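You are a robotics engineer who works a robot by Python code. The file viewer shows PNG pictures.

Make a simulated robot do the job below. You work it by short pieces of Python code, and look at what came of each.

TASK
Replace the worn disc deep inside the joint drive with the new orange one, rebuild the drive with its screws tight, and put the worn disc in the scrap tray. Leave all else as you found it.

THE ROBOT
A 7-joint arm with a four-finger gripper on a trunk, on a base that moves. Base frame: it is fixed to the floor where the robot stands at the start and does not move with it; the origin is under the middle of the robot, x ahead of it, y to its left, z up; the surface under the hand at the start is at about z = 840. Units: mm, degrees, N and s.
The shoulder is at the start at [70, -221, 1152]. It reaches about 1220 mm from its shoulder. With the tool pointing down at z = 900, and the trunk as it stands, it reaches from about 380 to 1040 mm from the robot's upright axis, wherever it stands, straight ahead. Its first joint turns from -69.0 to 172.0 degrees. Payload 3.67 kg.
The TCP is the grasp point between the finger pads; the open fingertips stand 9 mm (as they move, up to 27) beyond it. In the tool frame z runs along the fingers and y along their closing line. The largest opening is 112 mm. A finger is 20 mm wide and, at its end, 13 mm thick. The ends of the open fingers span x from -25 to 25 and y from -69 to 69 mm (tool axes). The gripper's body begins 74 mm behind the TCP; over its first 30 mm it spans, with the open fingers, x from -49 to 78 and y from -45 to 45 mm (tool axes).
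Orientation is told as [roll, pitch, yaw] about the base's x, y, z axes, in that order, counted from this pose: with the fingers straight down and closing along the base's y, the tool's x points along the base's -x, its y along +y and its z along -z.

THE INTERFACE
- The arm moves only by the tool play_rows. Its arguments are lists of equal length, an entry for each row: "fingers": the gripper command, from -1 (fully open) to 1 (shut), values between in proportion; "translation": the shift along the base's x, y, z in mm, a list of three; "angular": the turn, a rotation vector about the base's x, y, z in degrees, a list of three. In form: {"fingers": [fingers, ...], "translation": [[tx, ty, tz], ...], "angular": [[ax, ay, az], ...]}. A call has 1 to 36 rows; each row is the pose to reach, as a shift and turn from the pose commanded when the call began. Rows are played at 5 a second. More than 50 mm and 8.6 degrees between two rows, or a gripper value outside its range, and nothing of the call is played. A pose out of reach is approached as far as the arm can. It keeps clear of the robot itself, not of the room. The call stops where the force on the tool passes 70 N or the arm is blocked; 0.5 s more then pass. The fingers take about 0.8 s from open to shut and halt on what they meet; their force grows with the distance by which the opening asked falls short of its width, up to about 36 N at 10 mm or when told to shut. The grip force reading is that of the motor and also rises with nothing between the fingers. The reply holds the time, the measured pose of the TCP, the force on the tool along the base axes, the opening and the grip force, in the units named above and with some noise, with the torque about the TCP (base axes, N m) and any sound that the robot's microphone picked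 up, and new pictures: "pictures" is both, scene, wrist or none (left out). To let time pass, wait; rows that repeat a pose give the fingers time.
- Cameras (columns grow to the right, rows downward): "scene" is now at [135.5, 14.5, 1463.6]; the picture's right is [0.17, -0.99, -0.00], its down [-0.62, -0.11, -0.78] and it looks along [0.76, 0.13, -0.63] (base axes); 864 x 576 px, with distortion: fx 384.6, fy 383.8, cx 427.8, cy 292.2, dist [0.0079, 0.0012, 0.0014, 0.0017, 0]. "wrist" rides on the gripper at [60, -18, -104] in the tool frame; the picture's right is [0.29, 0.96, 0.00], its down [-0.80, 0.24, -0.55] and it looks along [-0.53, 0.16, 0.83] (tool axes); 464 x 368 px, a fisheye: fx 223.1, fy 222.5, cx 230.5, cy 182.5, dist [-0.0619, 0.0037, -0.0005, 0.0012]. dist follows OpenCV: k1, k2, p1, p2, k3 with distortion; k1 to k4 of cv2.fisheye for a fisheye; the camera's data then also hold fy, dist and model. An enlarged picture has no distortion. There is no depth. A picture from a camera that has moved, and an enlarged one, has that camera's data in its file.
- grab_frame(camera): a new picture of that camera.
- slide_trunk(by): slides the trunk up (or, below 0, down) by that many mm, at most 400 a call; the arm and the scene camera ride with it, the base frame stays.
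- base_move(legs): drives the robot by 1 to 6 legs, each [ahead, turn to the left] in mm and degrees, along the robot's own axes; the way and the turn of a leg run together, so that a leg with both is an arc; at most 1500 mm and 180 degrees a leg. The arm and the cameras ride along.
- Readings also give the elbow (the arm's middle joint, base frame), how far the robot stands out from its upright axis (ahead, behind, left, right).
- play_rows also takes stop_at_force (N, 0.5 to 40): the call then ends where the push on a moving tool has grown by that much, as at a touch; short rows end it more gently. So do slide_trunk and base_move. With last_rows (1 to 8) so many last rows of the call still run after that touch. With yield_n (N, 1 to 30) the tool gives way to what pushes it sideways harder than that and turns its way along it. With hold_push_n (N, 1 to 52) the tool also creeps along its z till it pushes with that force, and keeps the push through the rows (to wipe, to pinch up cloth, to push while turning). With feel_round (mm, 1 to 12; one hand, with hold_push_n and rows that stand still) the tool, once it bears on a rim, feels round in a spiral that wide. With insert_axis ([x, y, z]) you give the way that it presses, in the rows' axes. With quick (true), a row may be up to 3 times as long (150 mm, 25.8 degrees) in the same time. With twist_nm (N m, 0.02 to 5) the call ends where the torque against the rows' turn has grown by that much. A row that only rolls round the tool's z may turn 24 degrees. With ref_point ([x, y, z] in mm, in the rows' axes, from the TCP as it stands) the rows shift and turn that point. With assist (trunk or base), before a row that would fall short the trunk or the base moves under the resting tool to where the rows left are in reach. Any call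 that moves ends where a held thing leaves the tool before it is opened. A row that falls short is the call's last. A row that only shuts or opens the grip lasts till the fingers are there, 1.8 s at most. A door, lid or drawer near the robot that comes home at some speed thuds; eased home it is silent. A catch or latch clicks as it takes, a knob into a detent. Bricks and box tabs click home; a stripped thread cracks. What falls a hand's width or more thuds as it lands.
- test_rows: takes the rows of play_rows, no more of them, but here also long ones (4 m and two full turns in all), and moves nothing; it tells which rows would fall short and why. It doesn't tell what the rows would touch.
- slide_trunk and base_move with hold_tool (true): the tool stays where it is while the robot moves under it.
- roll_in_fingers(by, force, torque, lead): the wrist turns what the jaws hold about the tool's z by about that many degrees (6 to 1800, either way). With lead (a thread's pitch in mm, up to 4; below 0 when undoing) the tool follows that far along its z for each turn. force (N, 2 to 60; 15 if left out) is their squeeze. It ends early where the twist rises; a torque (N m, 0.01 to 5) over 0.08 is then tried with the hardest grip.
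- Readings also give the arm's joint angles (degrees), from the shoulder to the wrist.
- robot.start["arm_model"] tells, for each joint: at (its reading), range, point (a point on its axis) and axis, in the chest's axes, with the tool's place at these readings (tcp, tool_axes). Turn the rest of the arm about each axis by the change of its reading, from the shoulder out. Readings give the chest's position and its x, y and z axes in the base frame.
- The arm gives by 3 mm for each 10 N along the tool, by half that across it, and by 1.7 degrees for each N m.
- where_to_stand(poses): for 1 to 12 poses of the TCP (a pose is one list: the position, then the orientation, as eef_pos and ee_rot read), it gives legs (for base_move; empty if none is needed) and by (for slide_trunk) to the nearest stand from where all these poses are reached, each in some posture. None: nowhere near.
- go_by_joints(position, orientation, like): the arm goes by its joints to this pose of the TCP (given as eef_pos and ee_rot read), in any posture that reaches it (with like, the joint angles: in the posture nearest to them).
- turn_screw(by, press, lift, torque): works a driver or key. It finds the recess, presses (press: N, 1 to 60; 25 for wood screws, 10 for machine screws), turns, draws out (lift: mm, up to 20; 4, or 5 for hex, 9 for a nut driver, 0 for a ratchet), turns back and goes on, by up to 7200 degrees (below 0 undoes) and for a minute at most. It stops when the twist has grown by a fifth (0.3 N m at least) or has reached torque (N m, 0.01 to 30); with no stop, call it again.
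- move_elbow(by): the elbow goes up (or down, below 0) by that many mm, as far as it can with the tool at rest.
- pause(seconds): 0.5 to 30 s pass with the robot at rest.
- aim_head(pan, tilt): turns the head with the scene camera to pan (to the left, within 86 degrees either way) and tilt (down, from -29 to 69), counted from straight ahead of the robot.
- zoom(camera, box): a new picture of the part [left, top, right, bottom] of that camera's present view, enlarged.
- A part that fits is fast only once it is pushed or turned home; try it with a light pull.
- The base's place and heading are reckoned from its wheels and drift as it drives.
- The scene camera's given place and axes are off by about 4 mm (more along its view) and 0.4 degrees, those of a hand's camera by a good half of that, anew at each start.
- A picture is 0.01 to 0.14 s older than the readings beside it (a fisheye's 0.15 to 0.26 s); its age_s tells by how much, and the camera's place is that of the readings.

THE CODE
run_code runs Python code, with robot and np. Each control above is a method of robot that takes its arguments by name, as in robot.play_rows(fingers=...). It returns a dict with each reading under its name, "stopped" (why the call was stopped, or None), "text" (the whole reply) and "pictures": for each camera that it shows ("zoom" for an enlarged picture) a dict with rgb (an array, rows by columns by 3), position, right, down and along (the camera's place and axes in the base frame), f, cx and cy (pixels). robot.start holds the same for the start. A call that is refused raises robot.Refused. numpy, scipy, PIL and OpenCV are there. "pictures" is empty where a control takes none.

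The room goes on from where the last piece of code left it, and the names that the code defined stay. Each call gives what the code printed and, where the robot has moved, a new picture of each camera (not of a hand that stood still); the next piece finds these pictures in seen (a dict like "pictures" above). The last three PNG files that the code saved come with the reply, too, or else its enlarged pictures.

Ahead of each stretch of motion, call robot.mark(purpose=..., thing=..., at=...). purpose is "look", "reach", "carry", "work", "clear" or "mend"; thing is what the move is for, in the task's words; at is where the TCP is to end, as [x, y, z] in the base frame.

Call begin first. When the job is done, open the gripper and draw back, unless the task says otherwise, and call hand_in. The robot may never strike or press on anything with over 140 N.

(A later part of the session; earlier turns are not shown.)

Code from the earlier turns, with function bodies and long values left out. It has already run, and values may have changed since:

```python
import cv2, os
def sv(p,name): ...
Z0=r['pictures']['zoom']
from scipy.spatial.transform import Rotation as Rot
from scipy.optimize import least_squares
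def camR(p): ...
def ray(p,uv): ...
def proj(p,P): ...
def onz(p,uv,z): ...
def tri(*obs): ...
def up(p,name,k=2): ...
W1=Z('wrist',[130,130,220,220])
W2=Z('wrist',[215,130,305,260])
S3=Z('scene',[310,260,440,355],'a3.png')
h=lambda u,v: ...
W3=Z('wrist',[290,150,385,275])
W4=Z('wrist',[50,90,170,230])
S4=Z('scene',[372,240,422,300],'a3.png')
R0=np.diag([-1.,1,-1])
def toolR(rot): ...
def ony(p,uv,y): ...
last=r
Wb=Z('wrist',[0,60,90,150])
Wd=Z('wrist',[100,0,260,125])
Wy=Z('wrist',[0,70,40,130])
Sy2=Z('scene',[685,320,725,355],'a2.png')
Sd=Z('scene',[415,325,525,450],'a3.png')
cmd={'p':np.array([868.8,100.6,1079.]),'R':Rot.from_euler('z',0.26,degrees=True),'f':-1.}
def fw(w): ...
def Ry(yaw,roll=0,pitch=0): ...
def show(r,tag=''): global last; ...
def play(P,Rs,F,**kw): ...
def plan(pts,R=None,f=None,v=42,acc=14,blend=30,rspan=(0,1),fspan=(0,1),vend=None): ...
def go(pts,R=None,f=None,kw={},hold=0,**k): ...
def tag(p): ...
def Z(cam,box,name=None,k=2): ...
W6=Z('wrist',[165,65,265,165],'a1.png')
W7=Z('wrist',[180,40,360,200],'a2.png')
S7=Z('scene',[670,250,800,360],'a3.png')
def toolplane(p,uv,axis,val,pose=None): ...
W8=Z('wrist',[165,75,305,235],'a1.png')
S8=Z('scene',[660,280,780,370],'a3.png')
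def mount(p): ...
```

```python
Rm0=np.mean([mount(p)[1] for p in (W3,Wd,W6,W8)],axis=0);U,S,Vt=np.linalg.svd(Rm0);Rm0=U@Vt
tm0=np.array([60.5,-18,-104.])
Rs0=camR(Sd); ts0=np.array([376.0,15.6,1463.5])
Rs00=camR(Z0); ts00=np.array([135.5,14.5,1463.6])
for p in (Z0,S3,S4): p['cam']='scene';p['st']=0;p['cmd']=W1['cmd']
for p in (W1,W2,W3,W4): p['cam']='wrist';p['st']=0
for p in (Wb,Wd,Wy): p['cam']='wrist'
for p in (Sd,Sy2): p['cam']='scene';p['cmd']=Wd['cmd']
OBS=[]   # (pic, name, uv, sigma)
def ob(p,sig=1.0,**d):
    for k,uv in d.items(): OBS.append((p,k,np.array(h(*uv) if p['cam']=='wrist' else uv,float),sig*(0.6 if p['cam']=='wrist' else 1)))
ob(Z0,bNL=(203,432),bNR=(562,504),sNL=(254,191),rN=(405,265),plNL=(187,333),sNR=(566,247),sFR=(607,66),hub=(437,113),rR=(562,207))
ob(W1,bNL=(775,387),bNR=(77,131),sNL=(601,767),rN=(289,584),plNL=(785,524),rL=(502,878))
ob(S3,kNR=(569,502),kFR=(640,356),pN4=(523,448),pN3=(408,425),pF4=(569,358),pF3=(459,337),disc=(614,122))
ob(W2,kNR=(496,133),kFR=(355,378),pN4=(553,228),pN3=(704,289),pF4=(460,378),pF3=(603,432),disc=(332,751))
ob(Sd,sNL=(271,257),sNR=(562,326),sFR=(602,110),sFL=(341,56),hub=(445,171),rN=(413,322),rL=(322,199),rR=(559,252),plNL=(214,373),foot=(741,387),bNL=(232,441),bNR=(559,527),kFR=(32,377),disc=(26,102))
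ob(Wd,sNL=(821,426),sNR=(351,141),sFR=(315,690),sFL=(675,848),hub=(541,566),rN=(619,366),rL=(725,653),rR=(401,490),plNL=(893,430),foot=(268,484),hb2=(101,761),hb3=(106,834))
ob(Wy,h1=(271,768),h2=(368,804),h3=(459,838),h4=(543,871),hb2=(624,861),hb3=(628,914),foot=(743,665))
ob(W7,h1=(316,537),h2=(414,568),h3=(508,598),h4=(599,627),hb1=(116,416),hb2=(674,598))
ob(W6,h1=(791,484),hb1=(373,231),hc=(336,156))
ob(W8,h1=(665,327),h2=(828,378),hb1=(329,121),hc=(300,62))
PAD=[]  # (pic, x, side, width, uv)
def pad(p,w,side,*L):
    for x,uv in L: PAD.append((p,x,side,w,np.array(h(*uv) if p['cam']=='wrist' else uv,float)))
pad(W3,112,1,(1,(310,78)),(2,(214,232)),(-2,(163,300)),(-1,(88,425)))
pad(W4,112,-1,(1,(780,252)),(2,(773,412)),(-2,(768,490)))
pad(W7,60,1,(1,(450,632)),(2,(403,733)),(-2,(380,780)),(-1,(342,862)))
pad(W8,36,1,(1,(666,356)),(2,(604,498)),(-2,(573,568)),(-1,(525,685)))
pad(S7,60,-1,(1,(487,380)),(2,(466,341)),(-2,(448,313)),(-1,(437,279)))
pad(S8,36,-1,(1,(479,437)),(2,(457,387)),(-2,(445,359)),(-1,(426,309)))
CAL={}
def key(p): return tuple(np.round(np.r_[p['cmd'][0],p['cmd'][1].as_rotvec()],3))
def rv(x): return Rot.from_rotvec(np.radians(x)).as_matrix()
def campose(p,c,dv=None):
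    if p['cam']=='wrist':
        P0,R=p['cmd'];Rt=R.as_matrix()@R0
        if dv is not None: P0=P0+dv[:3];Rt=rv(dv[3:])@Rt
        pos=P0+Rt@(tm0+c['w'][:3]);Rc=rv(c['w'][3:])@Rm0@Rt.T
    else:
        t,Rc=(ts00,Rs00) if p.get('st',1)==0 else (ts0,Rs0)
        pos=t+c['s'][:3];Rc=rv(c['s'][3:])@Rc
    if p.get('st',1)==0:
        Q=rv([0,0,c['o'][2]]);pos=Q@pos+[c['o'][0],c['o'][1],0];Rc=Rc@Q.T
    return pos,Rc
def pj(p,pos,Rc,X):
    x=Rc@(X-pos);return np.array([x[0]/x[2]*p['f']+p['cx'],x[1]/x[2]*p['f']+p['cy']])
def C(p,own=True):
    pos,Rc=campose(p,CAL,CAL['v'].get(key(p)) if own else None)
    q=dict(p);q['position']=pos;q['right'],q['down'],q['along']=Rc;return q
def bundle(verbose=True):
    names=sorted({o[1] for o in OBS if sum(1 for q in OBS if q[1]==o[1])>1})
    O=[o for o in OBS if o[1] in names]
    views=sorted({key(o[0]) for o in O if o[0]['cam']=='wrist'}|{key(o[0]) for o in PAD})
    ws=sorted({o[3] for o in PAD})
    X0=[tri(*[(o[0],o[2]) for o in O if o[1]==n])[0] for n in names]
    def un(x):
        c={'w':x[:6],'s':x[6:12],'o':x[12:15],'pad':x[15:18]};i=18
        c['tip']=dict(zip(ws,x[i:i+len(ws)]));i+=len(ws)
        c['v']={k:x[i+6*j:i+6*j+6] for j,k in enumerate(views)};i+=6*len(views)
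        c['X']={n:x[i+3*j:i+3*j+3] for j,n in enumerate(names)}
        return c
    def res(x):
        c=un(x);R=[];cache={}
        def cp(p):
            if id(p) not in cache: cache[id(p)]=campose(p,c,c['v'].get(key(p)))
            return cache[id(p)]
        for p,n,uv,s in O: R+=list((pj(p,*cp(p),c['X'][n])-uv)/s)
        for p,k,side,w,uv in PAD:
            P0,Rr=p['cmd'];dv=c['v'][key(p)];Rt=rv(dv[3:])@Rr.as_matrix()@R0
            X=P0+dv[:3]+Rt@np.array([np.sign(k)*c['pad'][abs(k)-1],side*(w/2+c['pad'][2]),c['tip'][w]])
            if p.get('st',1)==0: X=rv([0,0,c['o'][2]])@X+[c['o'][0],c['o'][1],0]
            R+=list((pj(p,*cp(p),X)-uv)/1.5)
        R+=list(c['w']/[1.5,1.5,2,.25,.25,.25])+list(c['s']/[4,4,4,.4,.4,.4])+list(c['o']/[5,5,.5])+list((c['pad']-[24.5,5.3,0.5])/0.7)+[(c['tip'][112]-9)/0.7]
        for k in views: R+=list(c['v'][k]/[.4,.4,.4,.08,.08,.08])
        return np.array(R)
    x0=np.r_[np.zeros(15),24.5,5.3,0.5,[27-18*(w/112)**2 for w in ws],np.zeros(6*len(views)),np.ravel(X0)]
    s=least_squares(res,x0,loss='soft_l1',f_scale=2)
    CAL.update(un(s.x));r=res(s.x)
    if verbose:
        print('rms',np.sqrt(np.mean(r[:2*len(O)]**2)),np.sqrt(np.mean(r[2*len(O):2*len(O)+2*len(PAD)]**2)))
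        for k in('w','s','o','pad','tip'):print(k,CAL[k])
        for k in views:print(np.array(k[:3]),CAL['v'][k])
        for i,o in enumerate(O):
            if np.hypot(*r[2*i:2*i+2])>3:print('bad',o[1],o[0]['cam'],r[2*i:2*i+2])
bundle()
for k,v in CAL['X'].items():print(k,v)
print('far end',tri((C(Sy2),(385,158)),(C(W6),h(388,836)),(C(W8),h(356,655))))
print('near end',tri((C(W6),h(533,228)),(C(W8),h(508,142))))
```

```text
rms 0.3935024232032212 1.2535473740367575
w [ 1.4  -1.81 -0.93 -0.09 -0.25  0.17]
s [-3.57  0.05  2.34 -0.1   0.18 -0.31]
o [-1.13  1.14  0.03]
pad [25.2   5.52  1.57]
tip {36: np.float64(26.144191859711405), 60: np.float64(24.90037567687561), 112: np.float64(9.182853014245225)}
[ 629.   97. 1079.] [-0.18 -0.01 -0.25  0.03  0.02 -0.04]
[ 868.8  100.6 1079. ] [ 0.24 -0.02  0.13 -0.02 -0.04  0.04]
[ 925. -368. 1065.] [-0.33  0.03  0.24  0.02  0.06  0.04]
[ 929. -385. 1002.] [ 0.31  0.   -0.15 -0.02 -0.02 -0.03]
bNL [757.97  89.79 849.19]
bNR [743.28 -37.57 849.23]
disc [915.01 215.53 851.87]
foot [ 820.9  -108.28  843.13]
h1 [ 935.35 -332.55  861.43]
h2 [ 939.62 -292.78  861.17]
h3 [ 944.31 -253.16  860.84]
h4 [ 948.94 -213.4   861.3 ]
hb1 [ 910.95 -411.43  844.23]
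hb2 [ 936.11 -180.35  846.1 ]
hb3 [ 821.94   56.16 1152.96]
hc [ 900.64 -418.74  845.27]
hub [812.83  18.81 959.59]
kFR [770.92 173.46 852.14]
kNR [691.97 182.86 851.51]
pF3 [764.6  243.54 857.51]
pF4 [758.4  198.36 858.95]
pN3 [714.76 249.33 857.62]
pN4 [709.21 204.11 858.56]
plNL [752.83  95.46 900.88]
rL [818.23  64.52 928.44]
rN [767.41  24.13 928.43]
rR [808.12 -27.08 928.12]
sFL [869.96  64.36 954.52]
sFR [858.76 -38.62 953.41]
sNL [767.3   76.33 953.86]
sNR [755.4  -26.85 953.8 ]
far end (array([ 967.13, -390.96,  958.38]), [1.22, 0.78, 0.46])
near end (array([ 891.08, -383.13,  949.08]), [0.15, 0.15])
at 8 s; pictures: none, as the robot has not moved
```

```python
OBS[:]=[o for o in OBS if o[1]!='hb3']
def rays(p,UV):
    UV=np.asarray(UV,float);x=np.c_[(UV[:,0]-p['cx'])/p['f'],(UV[:,1]-p['cy'])/p['f'],np.ones(len(UV))]
    d=x@camR(p);return np.array(p['position']),d/np.linalg.norm(d,axis=1)[:,None]
def ycont(p,keep=None):
    im=p['rgb'].astype(float);m=(im[...,0]-im[...,2])
    big=cv2.resize(m,None,fx=4,fy=4,interpolation=cv2.INTER_CUBIC)
    cs,_=cv2.findContours((big>45).astype(np.uint8),cv2.RETR_EXTERNAL,cv2.CHAIN_APPROX_NONE)
    if keep is None: c=max(cs,key=len)
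    else: c=max([c for c in cs if cv2.pointPolygonTest(c,(keep[0]*4,keep[1]*4),False)>0],key=len)
    c=(c[:,0,:]+0.5)/4-0.5
    return c[::25]
c6=ycont(W6);c8=ycont(W8,(220,200));cs=ycont(Sy2);cs=cs[cs[:,1]<390]
def sil(x,p,UV):
    o,d=rays(p,UV);Q=rv([0,0,x[3]]);hs=np.array(x[4:7])/2;c=np.array([x[0],x[1],x[2]-hs[2]])
    o=Q.T@(o-c);d=d@Q;t0=-(d@o)
    t=t0[:,None]+np.linspace(-50,50,401)[None]
    q=np.abs(o+d[:,None,:]*t[...,None])-(hs-x[7])
    return (np.linalg.norm(np.maximum(q,0),axis=2)+np.minimum(q.max(2),0)-x[7]).min(1)
f=lambda x:np.r_[sil(x,C(W6),c6),sil(x,C(W8),c8),0.2*sil(x,C(Sy2),cs)]
s=least_squares(f,[929,-386,960,-6,80,16,16,4],loss='soft_l1',f_scale=0.3);print(s.x,np.std(f(s.x)))
for z in (885,890,895,900): print('tube',z,(onz(C(W6),h(407,420),z)+onz(C(W6),h(558,445),z))/2,onz(C(W8),h(363,280),z))
```

```text
[ 929.4  -386.96  959.38   -6.38   80.29   15.8    18.12    5.3 ] 0.1823127085571576
tube 885 [ 930.88 -387.08  885.  ] [ 930.73 -398.95  885.  ]
tube 890 [ 929.66 -386.97  890.  ] [ 929.26 -398.93  890.  ]
tube 895 [ 928.44 -386.86  895.  ] [ 927.79 -398.91  895.  ]
tube 900 [ 927.21 -386.75  900.  ] [ 926.33 -398.89  900.  ]
at 8 s; pictures: none, as the robot has not moved
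```

```python
KEY=np.array([929.4,-387.0,955.]);KEYyaw=-6.4
r=go([[929.4,-387,985],KEY],R=Ry(KEYyaw),f=fw(26),v=25,acc=8,rspan=(0,0.5))
def grip(f,n=2,**kw):
    return play([cmd['p']]*n,[cmd['R']]*n,[f]*n,**kw)
r=grip(1,3)
W9=Z('wrist',[165,75,325,255],'a1.png')
```

```text
t 9.2 cmd [ 929.4 -387.   955. ] [ 0.   0.  -6.4] err [ 0.9 -0.3 -0.1] rot [0.2, 0.3, -6.6] F [1.2, -0.3, -0.1] M [0.02, 0.05, -0.01] w 26.3 g 0.1 q [146.6, 25.6, 0.4, 108.9, -33.9, -40.5, 19.6]  
   | joints allow a turn about the tool's z of: [220.0, -210.0]
 t 10.2 cmd [ 929.4 -387.   955. ] [ 0.   0.  -6.4] err [-0.3  0.5 -0.6] rot [-0.2, 0.2, -6.6] F [-1.4, -0.4, 1.0] M [0.02, 0.02, 0.03] w 15.6 g 35.8 q [146.6, 25.2, 0.2, 109.1, -34.1, -40.2, 19.9]  
   | mean force: [-0.04, -0.12, 0.06]
   | joints allow a turn about the tool's z of: [220.0, -210.0]
at 10 s; pictures: scene, wrist, a1.png
```

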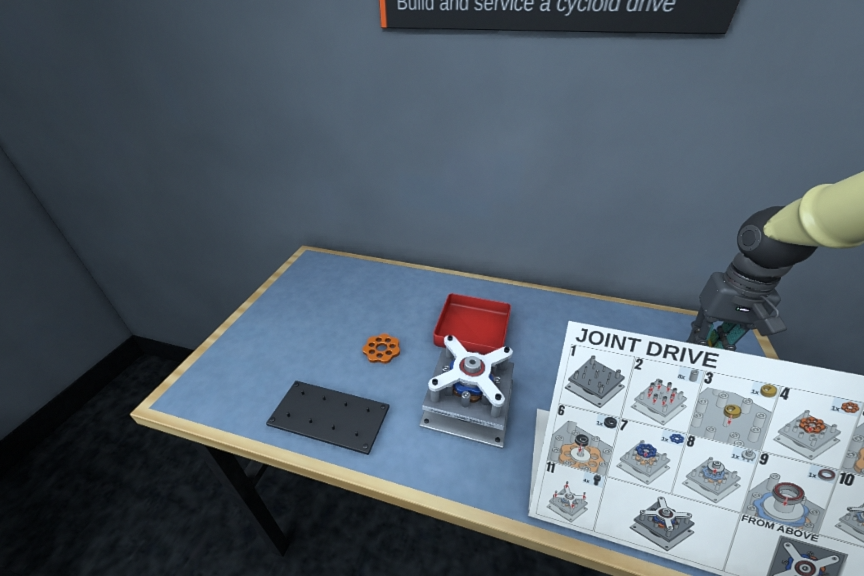

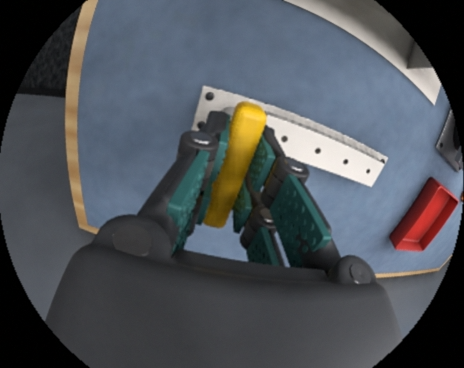

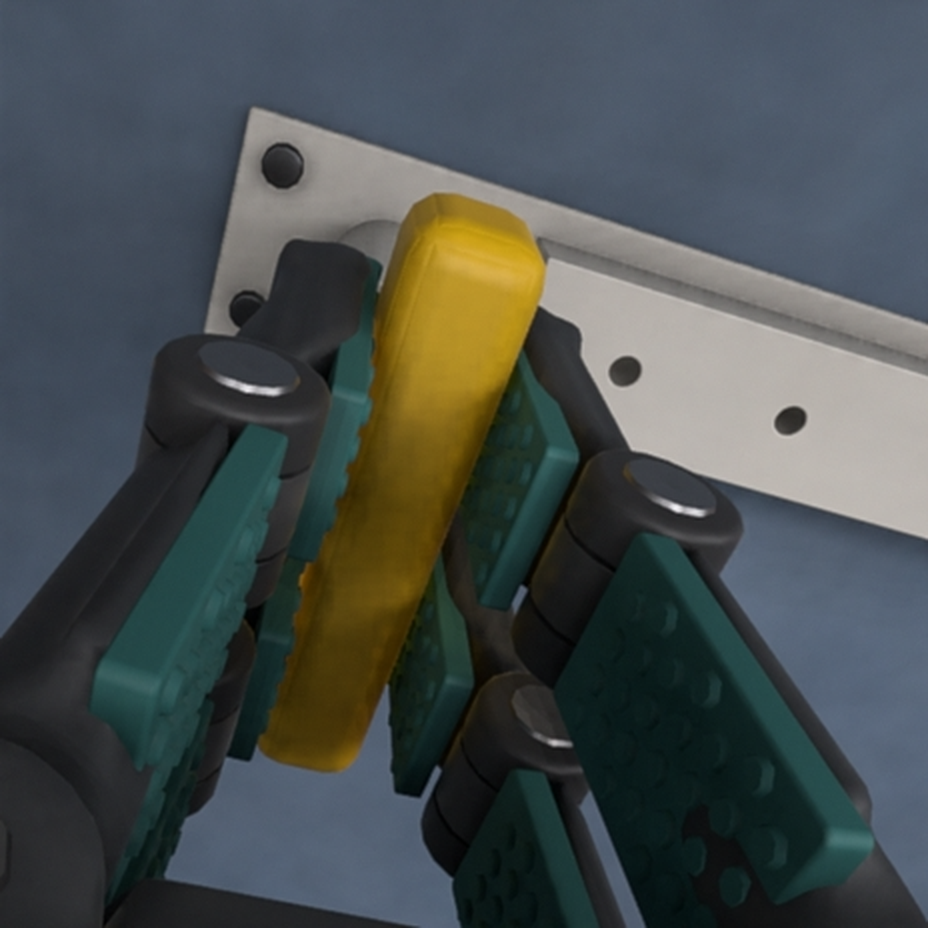

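```python
ob(W9,h1=(625,371),h2=(790,420),hb1=(282,166),hc=(251,107))
robot.mark(purpose='carry',thing='hex key',at=[858.8,-38.6,1080])
r=go([[929.4,-387,1090],[900,-120,1100],[858.8,-38.6,1082]],blend=[50,60])
S10=Z('scene',[450,240,570,400],'a1.png')
S11=Z('scene',[485,315,545,375],'a2.png')
W10=Z('wrist',[165,55,325,215],'a3.png')
```

```text
t 13.6 cmd [ 858.8  -38.6 1082. ] [ 0.   0.  -6.4] err [0.  2.2 0.6] rot [-0.1, 0.2, -6.6] F [-0.1, 0.5, -0.7] M [-0.01, 0.04, 0.0] w 15.6 g 35.5 q [156.6, 2.8, 24.1, 115.3, -16.6, -45.5, 40.1]  
   | joints allow a turn about the tool's z of: [80.0, -250.0]
at 14 s; pictures: scene, wrist, a1.png, a2.png, a3.png
```

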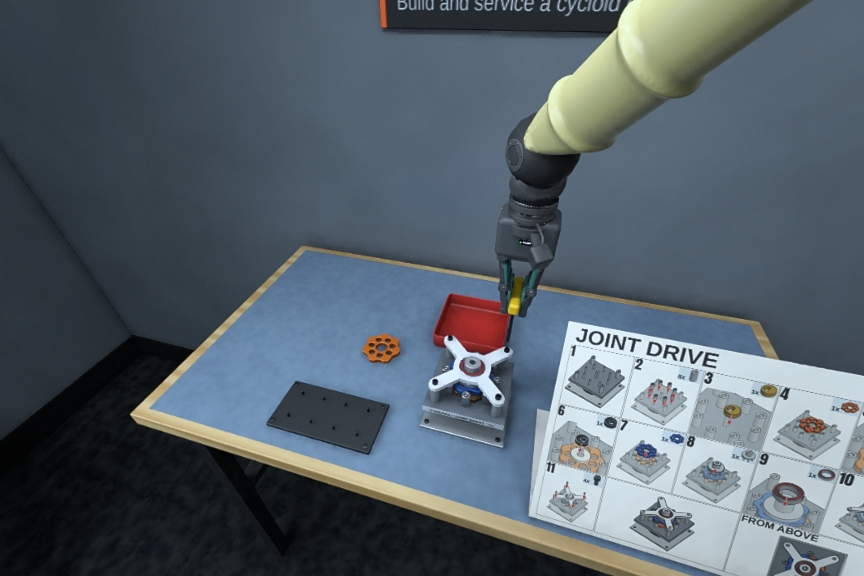

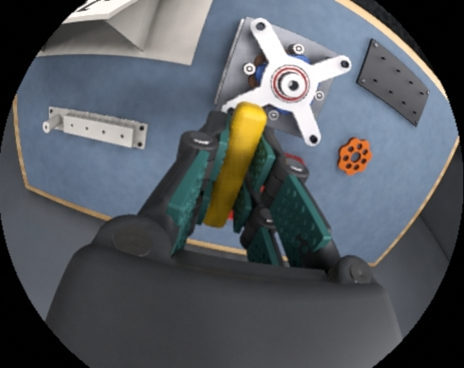

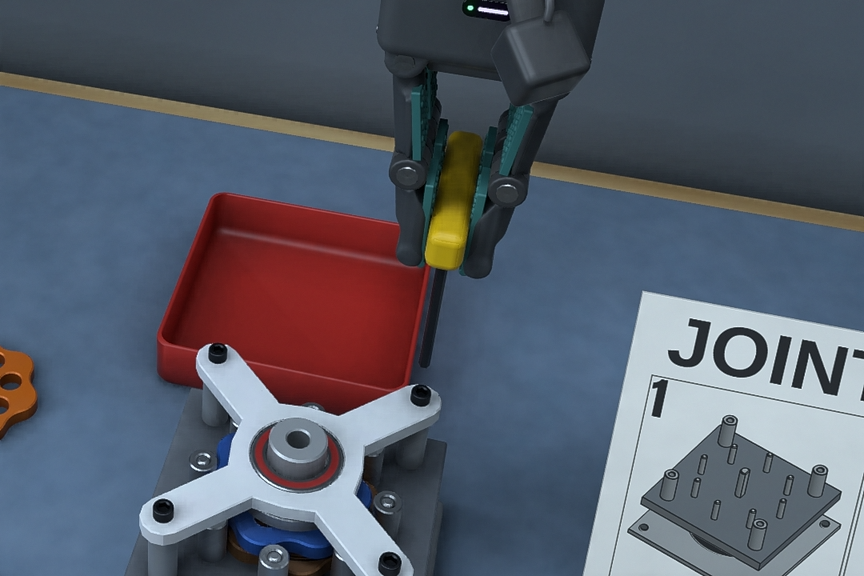

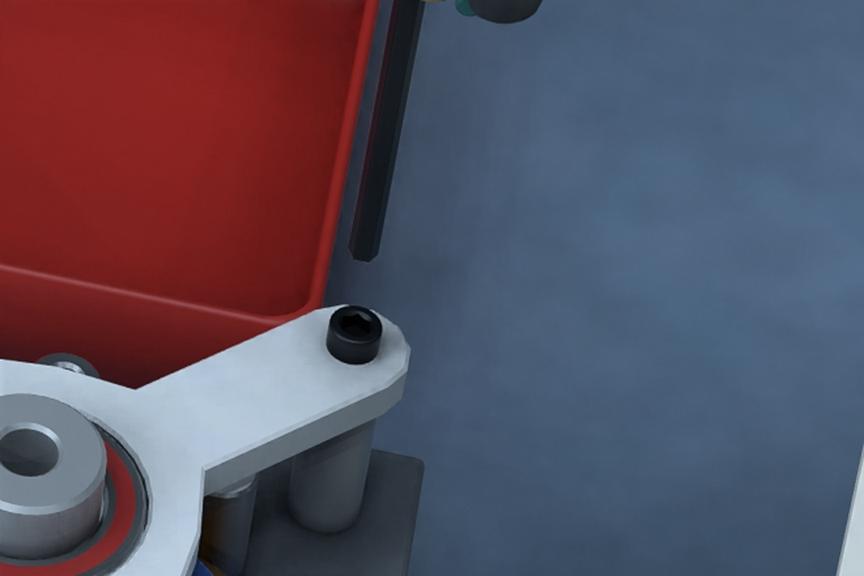

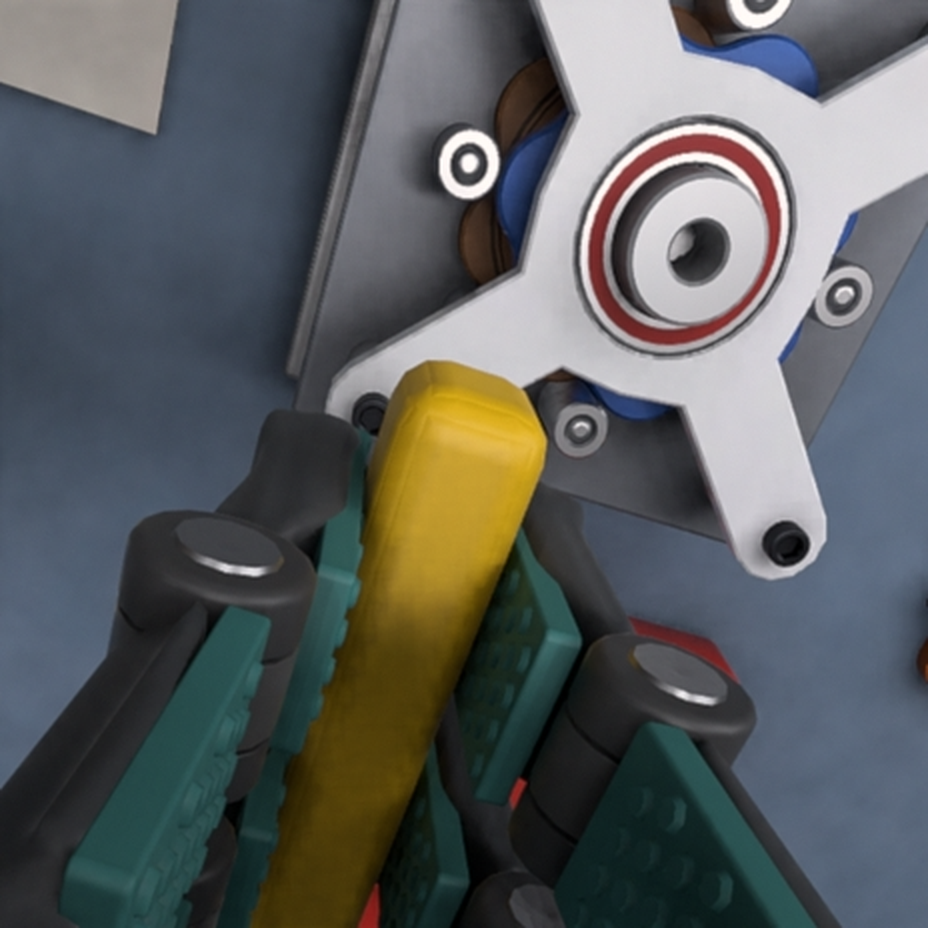

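```python
W11=Z('wrist',[240,10,360,130],'a1.png')
W12=Z('wrist',[330,30,440,185],'a2.png')
W13=Z('wrist',[35,95,155,165],'a3.png')
```

```text
at 14 s; pictures: a1.png, a2.png, a3.png
```

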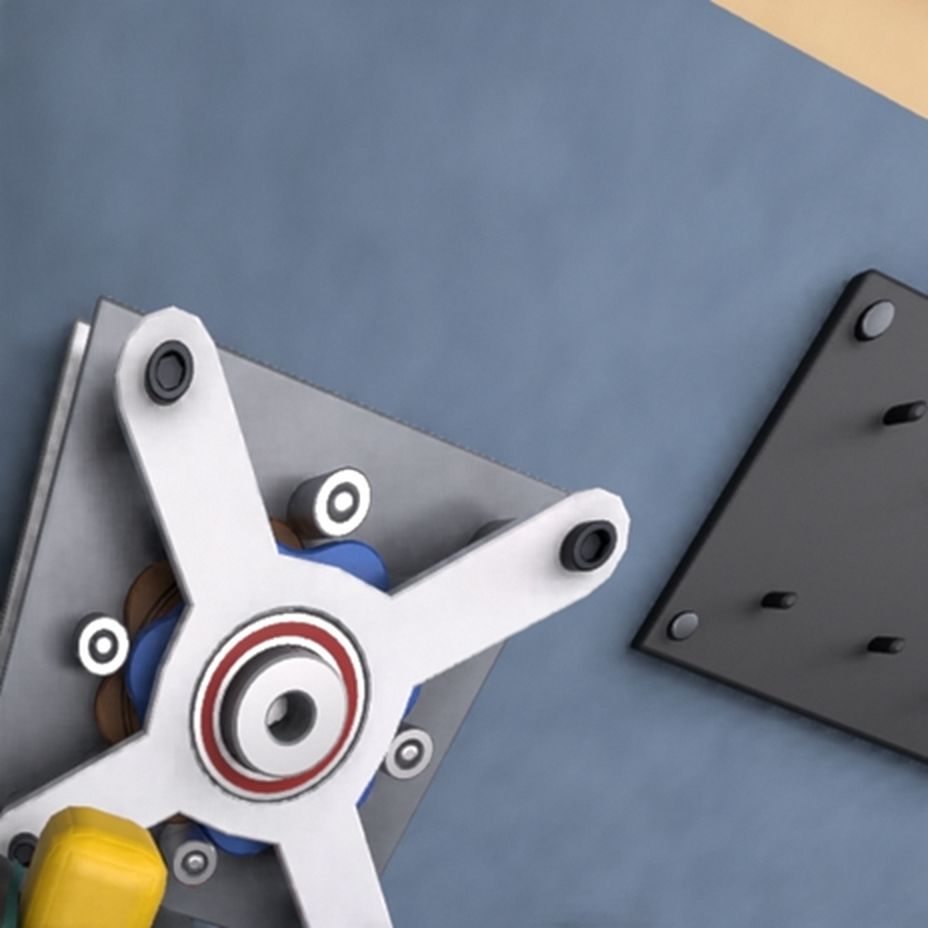

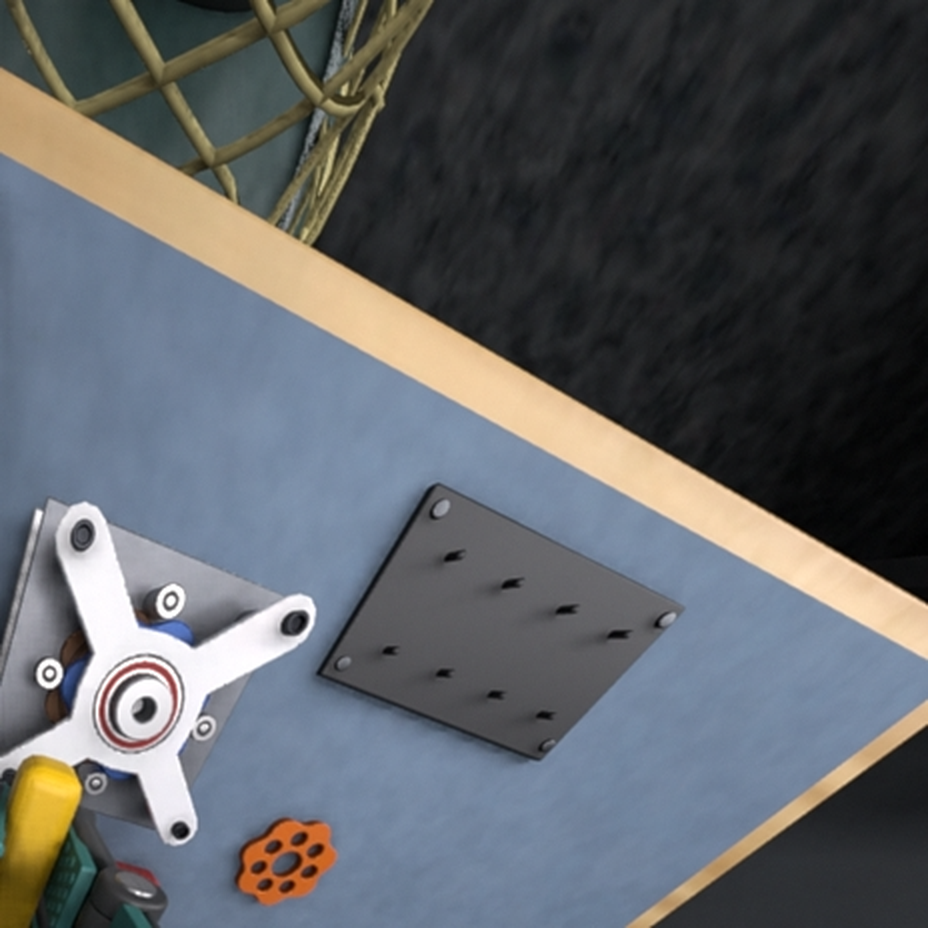

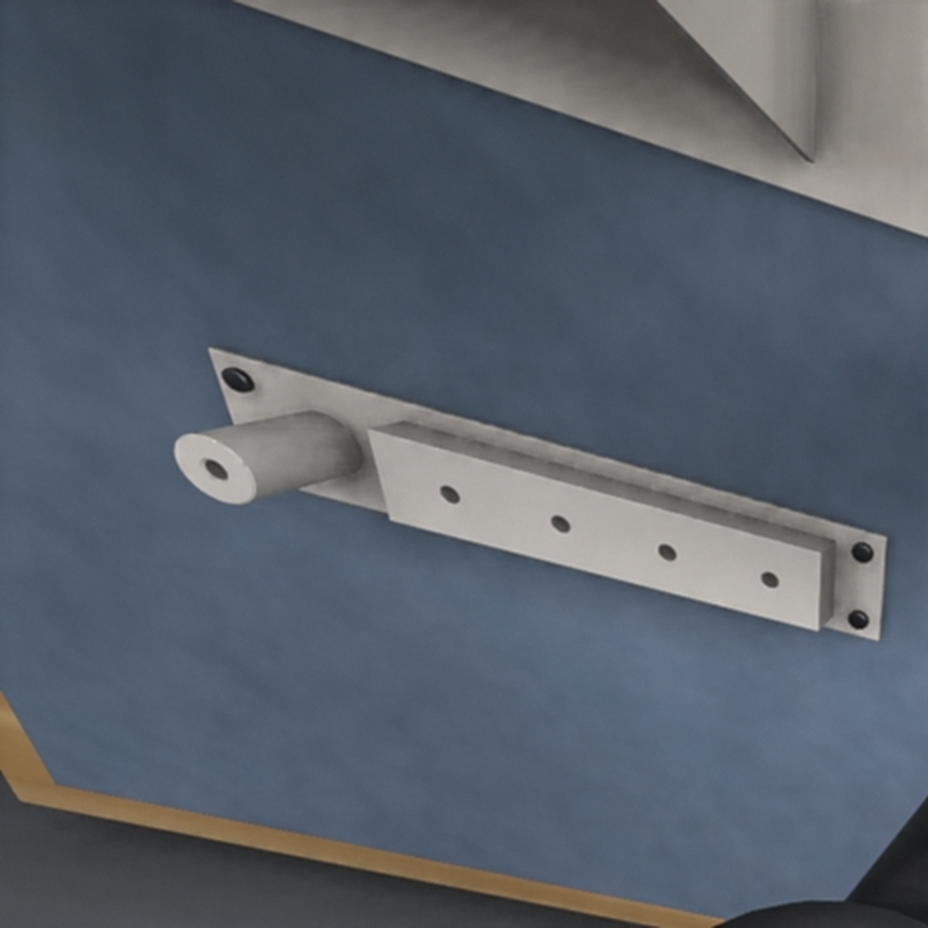

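```python
ob(W10,sFR=(370,414),sFL=(788,544),hub=(699,252),rR=(468,162),rL=(844,295),rF=(581,429),foot=(157,134))
ob(Wd,rF=(536,743))
ob(W11,sNR=(169,372),sNL=(593,544),hub=(291,717),rN=(342,502),rR=(103,646),rL=(409,753),kNR=(877,319),kFR=(684,625),pF4=(789,600),pF3=(898,645),pN4=(920,410))
ob(W12,disc=(288,861))
ob(W13,h1=(450,494),h2=(560,524),h3=(667,552),h4=(770,580),hb1=(236,379),hb2=(862,552),hc=(208,348))
ob(S11,sig=1.5,sFR=(355,321),hub=(29,449))
bundle()
for k,v in CAL['X'].items():print(k,v)
X=CAL['X']
print('tube',[onz(C(W13),h(215,468),z) for z in(889,891,893)])
o,d=ray(C(S11),(364,254))
t=(cmd['p'][0]-o[0])/d[0];print('tip',o+t*d,o+t*d-cmd['p'])
o,d=ray(C(S11),(408,0));t=(cmd['p'][0]-o[0])/d[0];print('shank',o+t*d-cmd['p'])
```

```text
rms 0.6360743325531535 1.2081184707631962
w [ 1.96 -1.83 -1.29  0.02 -0.2   0.17]
s [-4.78  0.05  1.27 -0.22  0.17 -0.31]
o [-1.42  1.24  0.02]
pad [25.32  5.55  1.8 ]
tip {36: np.float64(26.403418397129894), 60: np.float64(25.145423275907877), 112: np.float64(9.198068210916581)}
[ 629.   97. 1079.] [-0.38  0.13 -0.37  0.05  0.05  0.02]
[ 858.8  -38.6 1082. ] [ 0.25 -0.3   1.17 -0.18 -0.02 -0.15]
[ 868.8  100.6 1079. ] [ 0.21 -0.03 -0.27  0.07 -0.05  0.09]
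[ 925. -368. 1065.] [-0.4   0.18  0.28  0.05  0.06  0.05]
[ 929. -385. 1002.] [ 0.35  0.15 -0.12 -0.   -0.03 -0.02]
[ 929.4 -387.   955. ] [-0.01 -0.14 -0.24 -0.01  0.   -0.03]
bad sFR wrist [1.69 3.41]
bad sFR scene [0.13 3.01]
bNL [757.54  89.93 849.77]
bNR [742.84 -37.38 849.79]
disc [911.65 214.62 855.29]
foot [ 821.18 -107.9   842.95]
h1 [ 935.59 -332.21  861.07]
h2 [ 939.87 -292.35  861.21]
h3 [ 944.56 -252.78  860.8 ]
h4 [ 949.18 -212.86  861.23]
hb1 [ 910.79 -411.24  845.76]
hb2 [ 936.31 -179.94  846.18]
hc [ 901.09 -418.92  843.26]
hub [812.86  18.96 959.91]
kFR [770.34 173.47 852.93]
kNR [691.15 182.71 852.51]
pF3 [762.97 243.03 859.71]
pF4 [758.07 198.55 859.43]
pN3 [714.08 249.28 858.51]
pN4 [708.38 204.09 859.79]
plNL [752.86  95.64 900.73]
rF [858.78  14.19 928.46]
rL [818.04  64.74 928.8 ]
rN [767.43  24.18 928.29]
rR [807.97 -26.79 928.24]
sFL [869.87  64.35 954.15]
sFR [858.56 -38.64 953.77]
sNL [767.22  76.38 953.74]
sNR [755.62 -26.91 953.43]
tube [array([ 928.72, -386.57,  889.  ]), array([ 927.83, -384.33,  891.  ]), array([ 926.93, -382.09,  893.  ])]
tip [858.8  -37.96 972.48] [   0.      0.64 -109.52]
shank [  0.     0.86 -46.77]
at 14 s; pictures: none, as the robot has not moved
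```

```python
SC={k:X['s'+k].copy() for k in ('FR','FL','NL','NR')}
robot.mark(purpose='work',thing='far right screw',at=[858.6,-39,1068.5])
r=go([[858.6,-39.0,1068.5]],v=15,acc=6)
def sync(r):
    cmd['p']=np.array(r['eef_pos'],float);cmd['R']=Rot.from_euler('xyz',r['ee_rot'],degrees=True)
r=robot.turn_screw(by=-1800,press=10,lift=5)
sync(r);show(r)
S12=Z('scene',[485,315,545,375],'a2.png')
S13=Z('scene',[450,240,570,400],'a1.png')
```

```text
t 14.7 cmd [ 858.6  -39.  1068.5] [ 0.   0.  -6.4] err [-0.1 -0.1  1.4] rot [-0.1, 0.1, -6.6] F [-0.5, 0.1, -1.0] M [0.03, 0.03, -0.03] w 15.6 g 35.6 q [155.7, 2.4, 23.7, 115.8, -16.8, -44.0, 40.1]  
   | joints allow a turn about the tool's z of: [80.0, -250.0]
 t 72.6 cmd [ 863.   -39.  1067.5] [   0.1    0.9 -147.7] err [0. 0. 0.] rot [0.1, 0.9, -147.7] F [0.4, 0.6, -0.4] M [-0.02, -0.04, 0.01] w 15.6 g 35.9 q [135.8, 27.8, 52.1, 116.0, -57.2, -64.1, -144.9]  
   | turned: -512.0
at 73 s; pictures: scene, wrist, a2.png, a1.png
```

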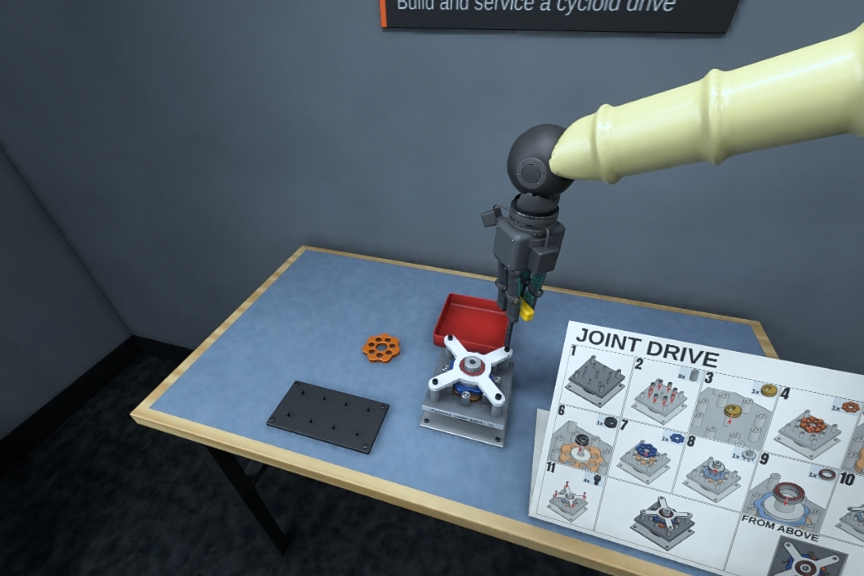

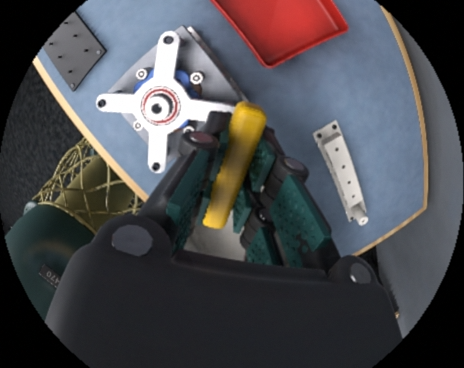

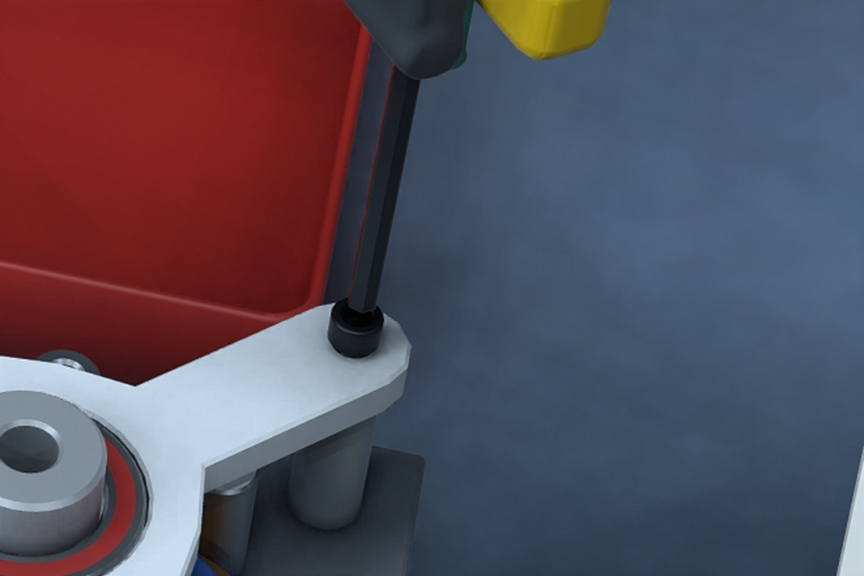

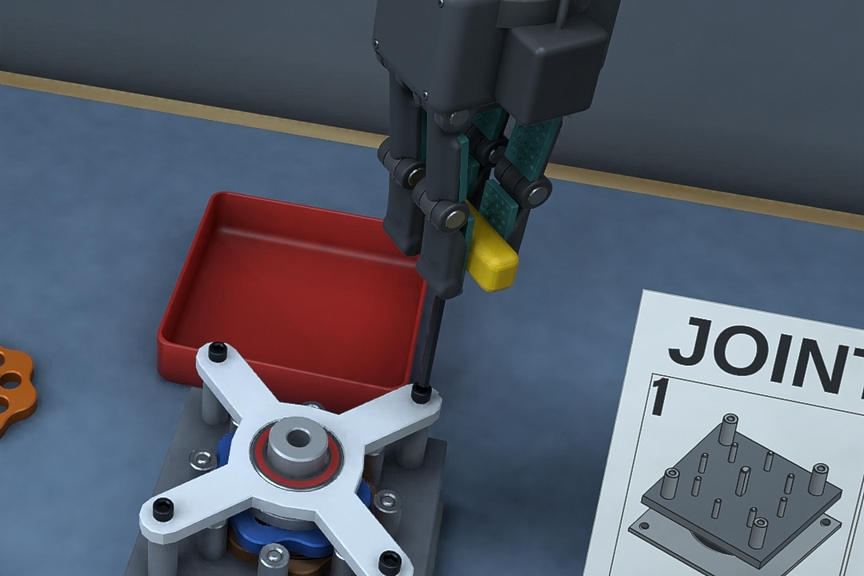

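```python
print(last['text'])
W14=Z('wrist',[90,20,250,180],'a1.png')
W15=Z('wrist',[290,105,400,235],'a2.png')
W16=Z('wrist',[165,75,325,255],'a3.png')
print({k:v for k,v in W14.items() if k not in('rgb','cmd')},mount(W14))
print({k:v for k,v in S12.items() if k not in('rgb','cmd')},np.round(camR(S12),4).tolist(),np.round(camR(S11),4).tolist(),S11['position'])
```

```text
time_s: 72.6
eef_pos: [863.0, -39.0, 1067.5]
ee_rot: [0.1, 0.9, -147.7]
contact_force: [0.4, 0.6, -0.4]
moment: [-0.02, -0.04, 0.01]
width: 15.6
grasp_force: 35.9
joint angles: [135.8, 27.8, 52.1, 116.0, -57.2, -64.1, -144.9]
elbow: [657.7, -436.2, 1474.9]
trunk travel left (down, up): [-599.0, 241.0]
robot x, y, heading: [242.4, 1.8, 0.1]
stands out: [685.0, 280.0, 300.0, 531.0]
chest position: [240.8, -0.7, 1150.3]
chest axes: [[1.0, 0.004, -0.0002], [-0.004, 1.0, 0.0002], [0.0002, -0.0002, 1.0]]
head pan, tilt: [9.8, 39.2]
turned: -512.0
{'position': array([ 901.7,    8.7, 1172.2]), 'right': array([ 0.75, -0.66,  0.  ]), 'down': array([-0.56, -0.63,  0.54]), 'along': array([-0.35, -0.41, -0.84]), 'f': 374.6, 'cx': 412.4, 'cy': 468.0, 'age_s': 0.197, 'cam': 'wrist'} (array([  59.84,  -19.46, -103.81]), array([[ 0.28,  0.96,  0.  ],
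       [-0.8 ,  0.24, -0.55],
       [-0.53,  0.16,  0.83]]))
{'position': array([ 376.2,   15.8, 1462.6]), 'right': array([ 0.17, -0.98, -0.  ]), 'down': array([-0.62, -0.11, -0.78]), 'along': array([ 0.76,  0.14, -0.63]), 'f': 3687.5, 'cx': -401.9, 'cy': -217.9, 'age_s': 0.015, 'cam': 'scene'} [[0.174, -0.9847, -0.0002], [-0.6224, -0.1098, -0.775], [0.7631, 0.135, -0.632]] [[0.1741, -0.9847, -0.0002], [-0.6224, -0.1099, -0.775], [0.7631, 0.135, -0.632]] [ 376.1   15.8 1463.5]
at 73 s; pictures: a1.png, a2.png, a3.png
```

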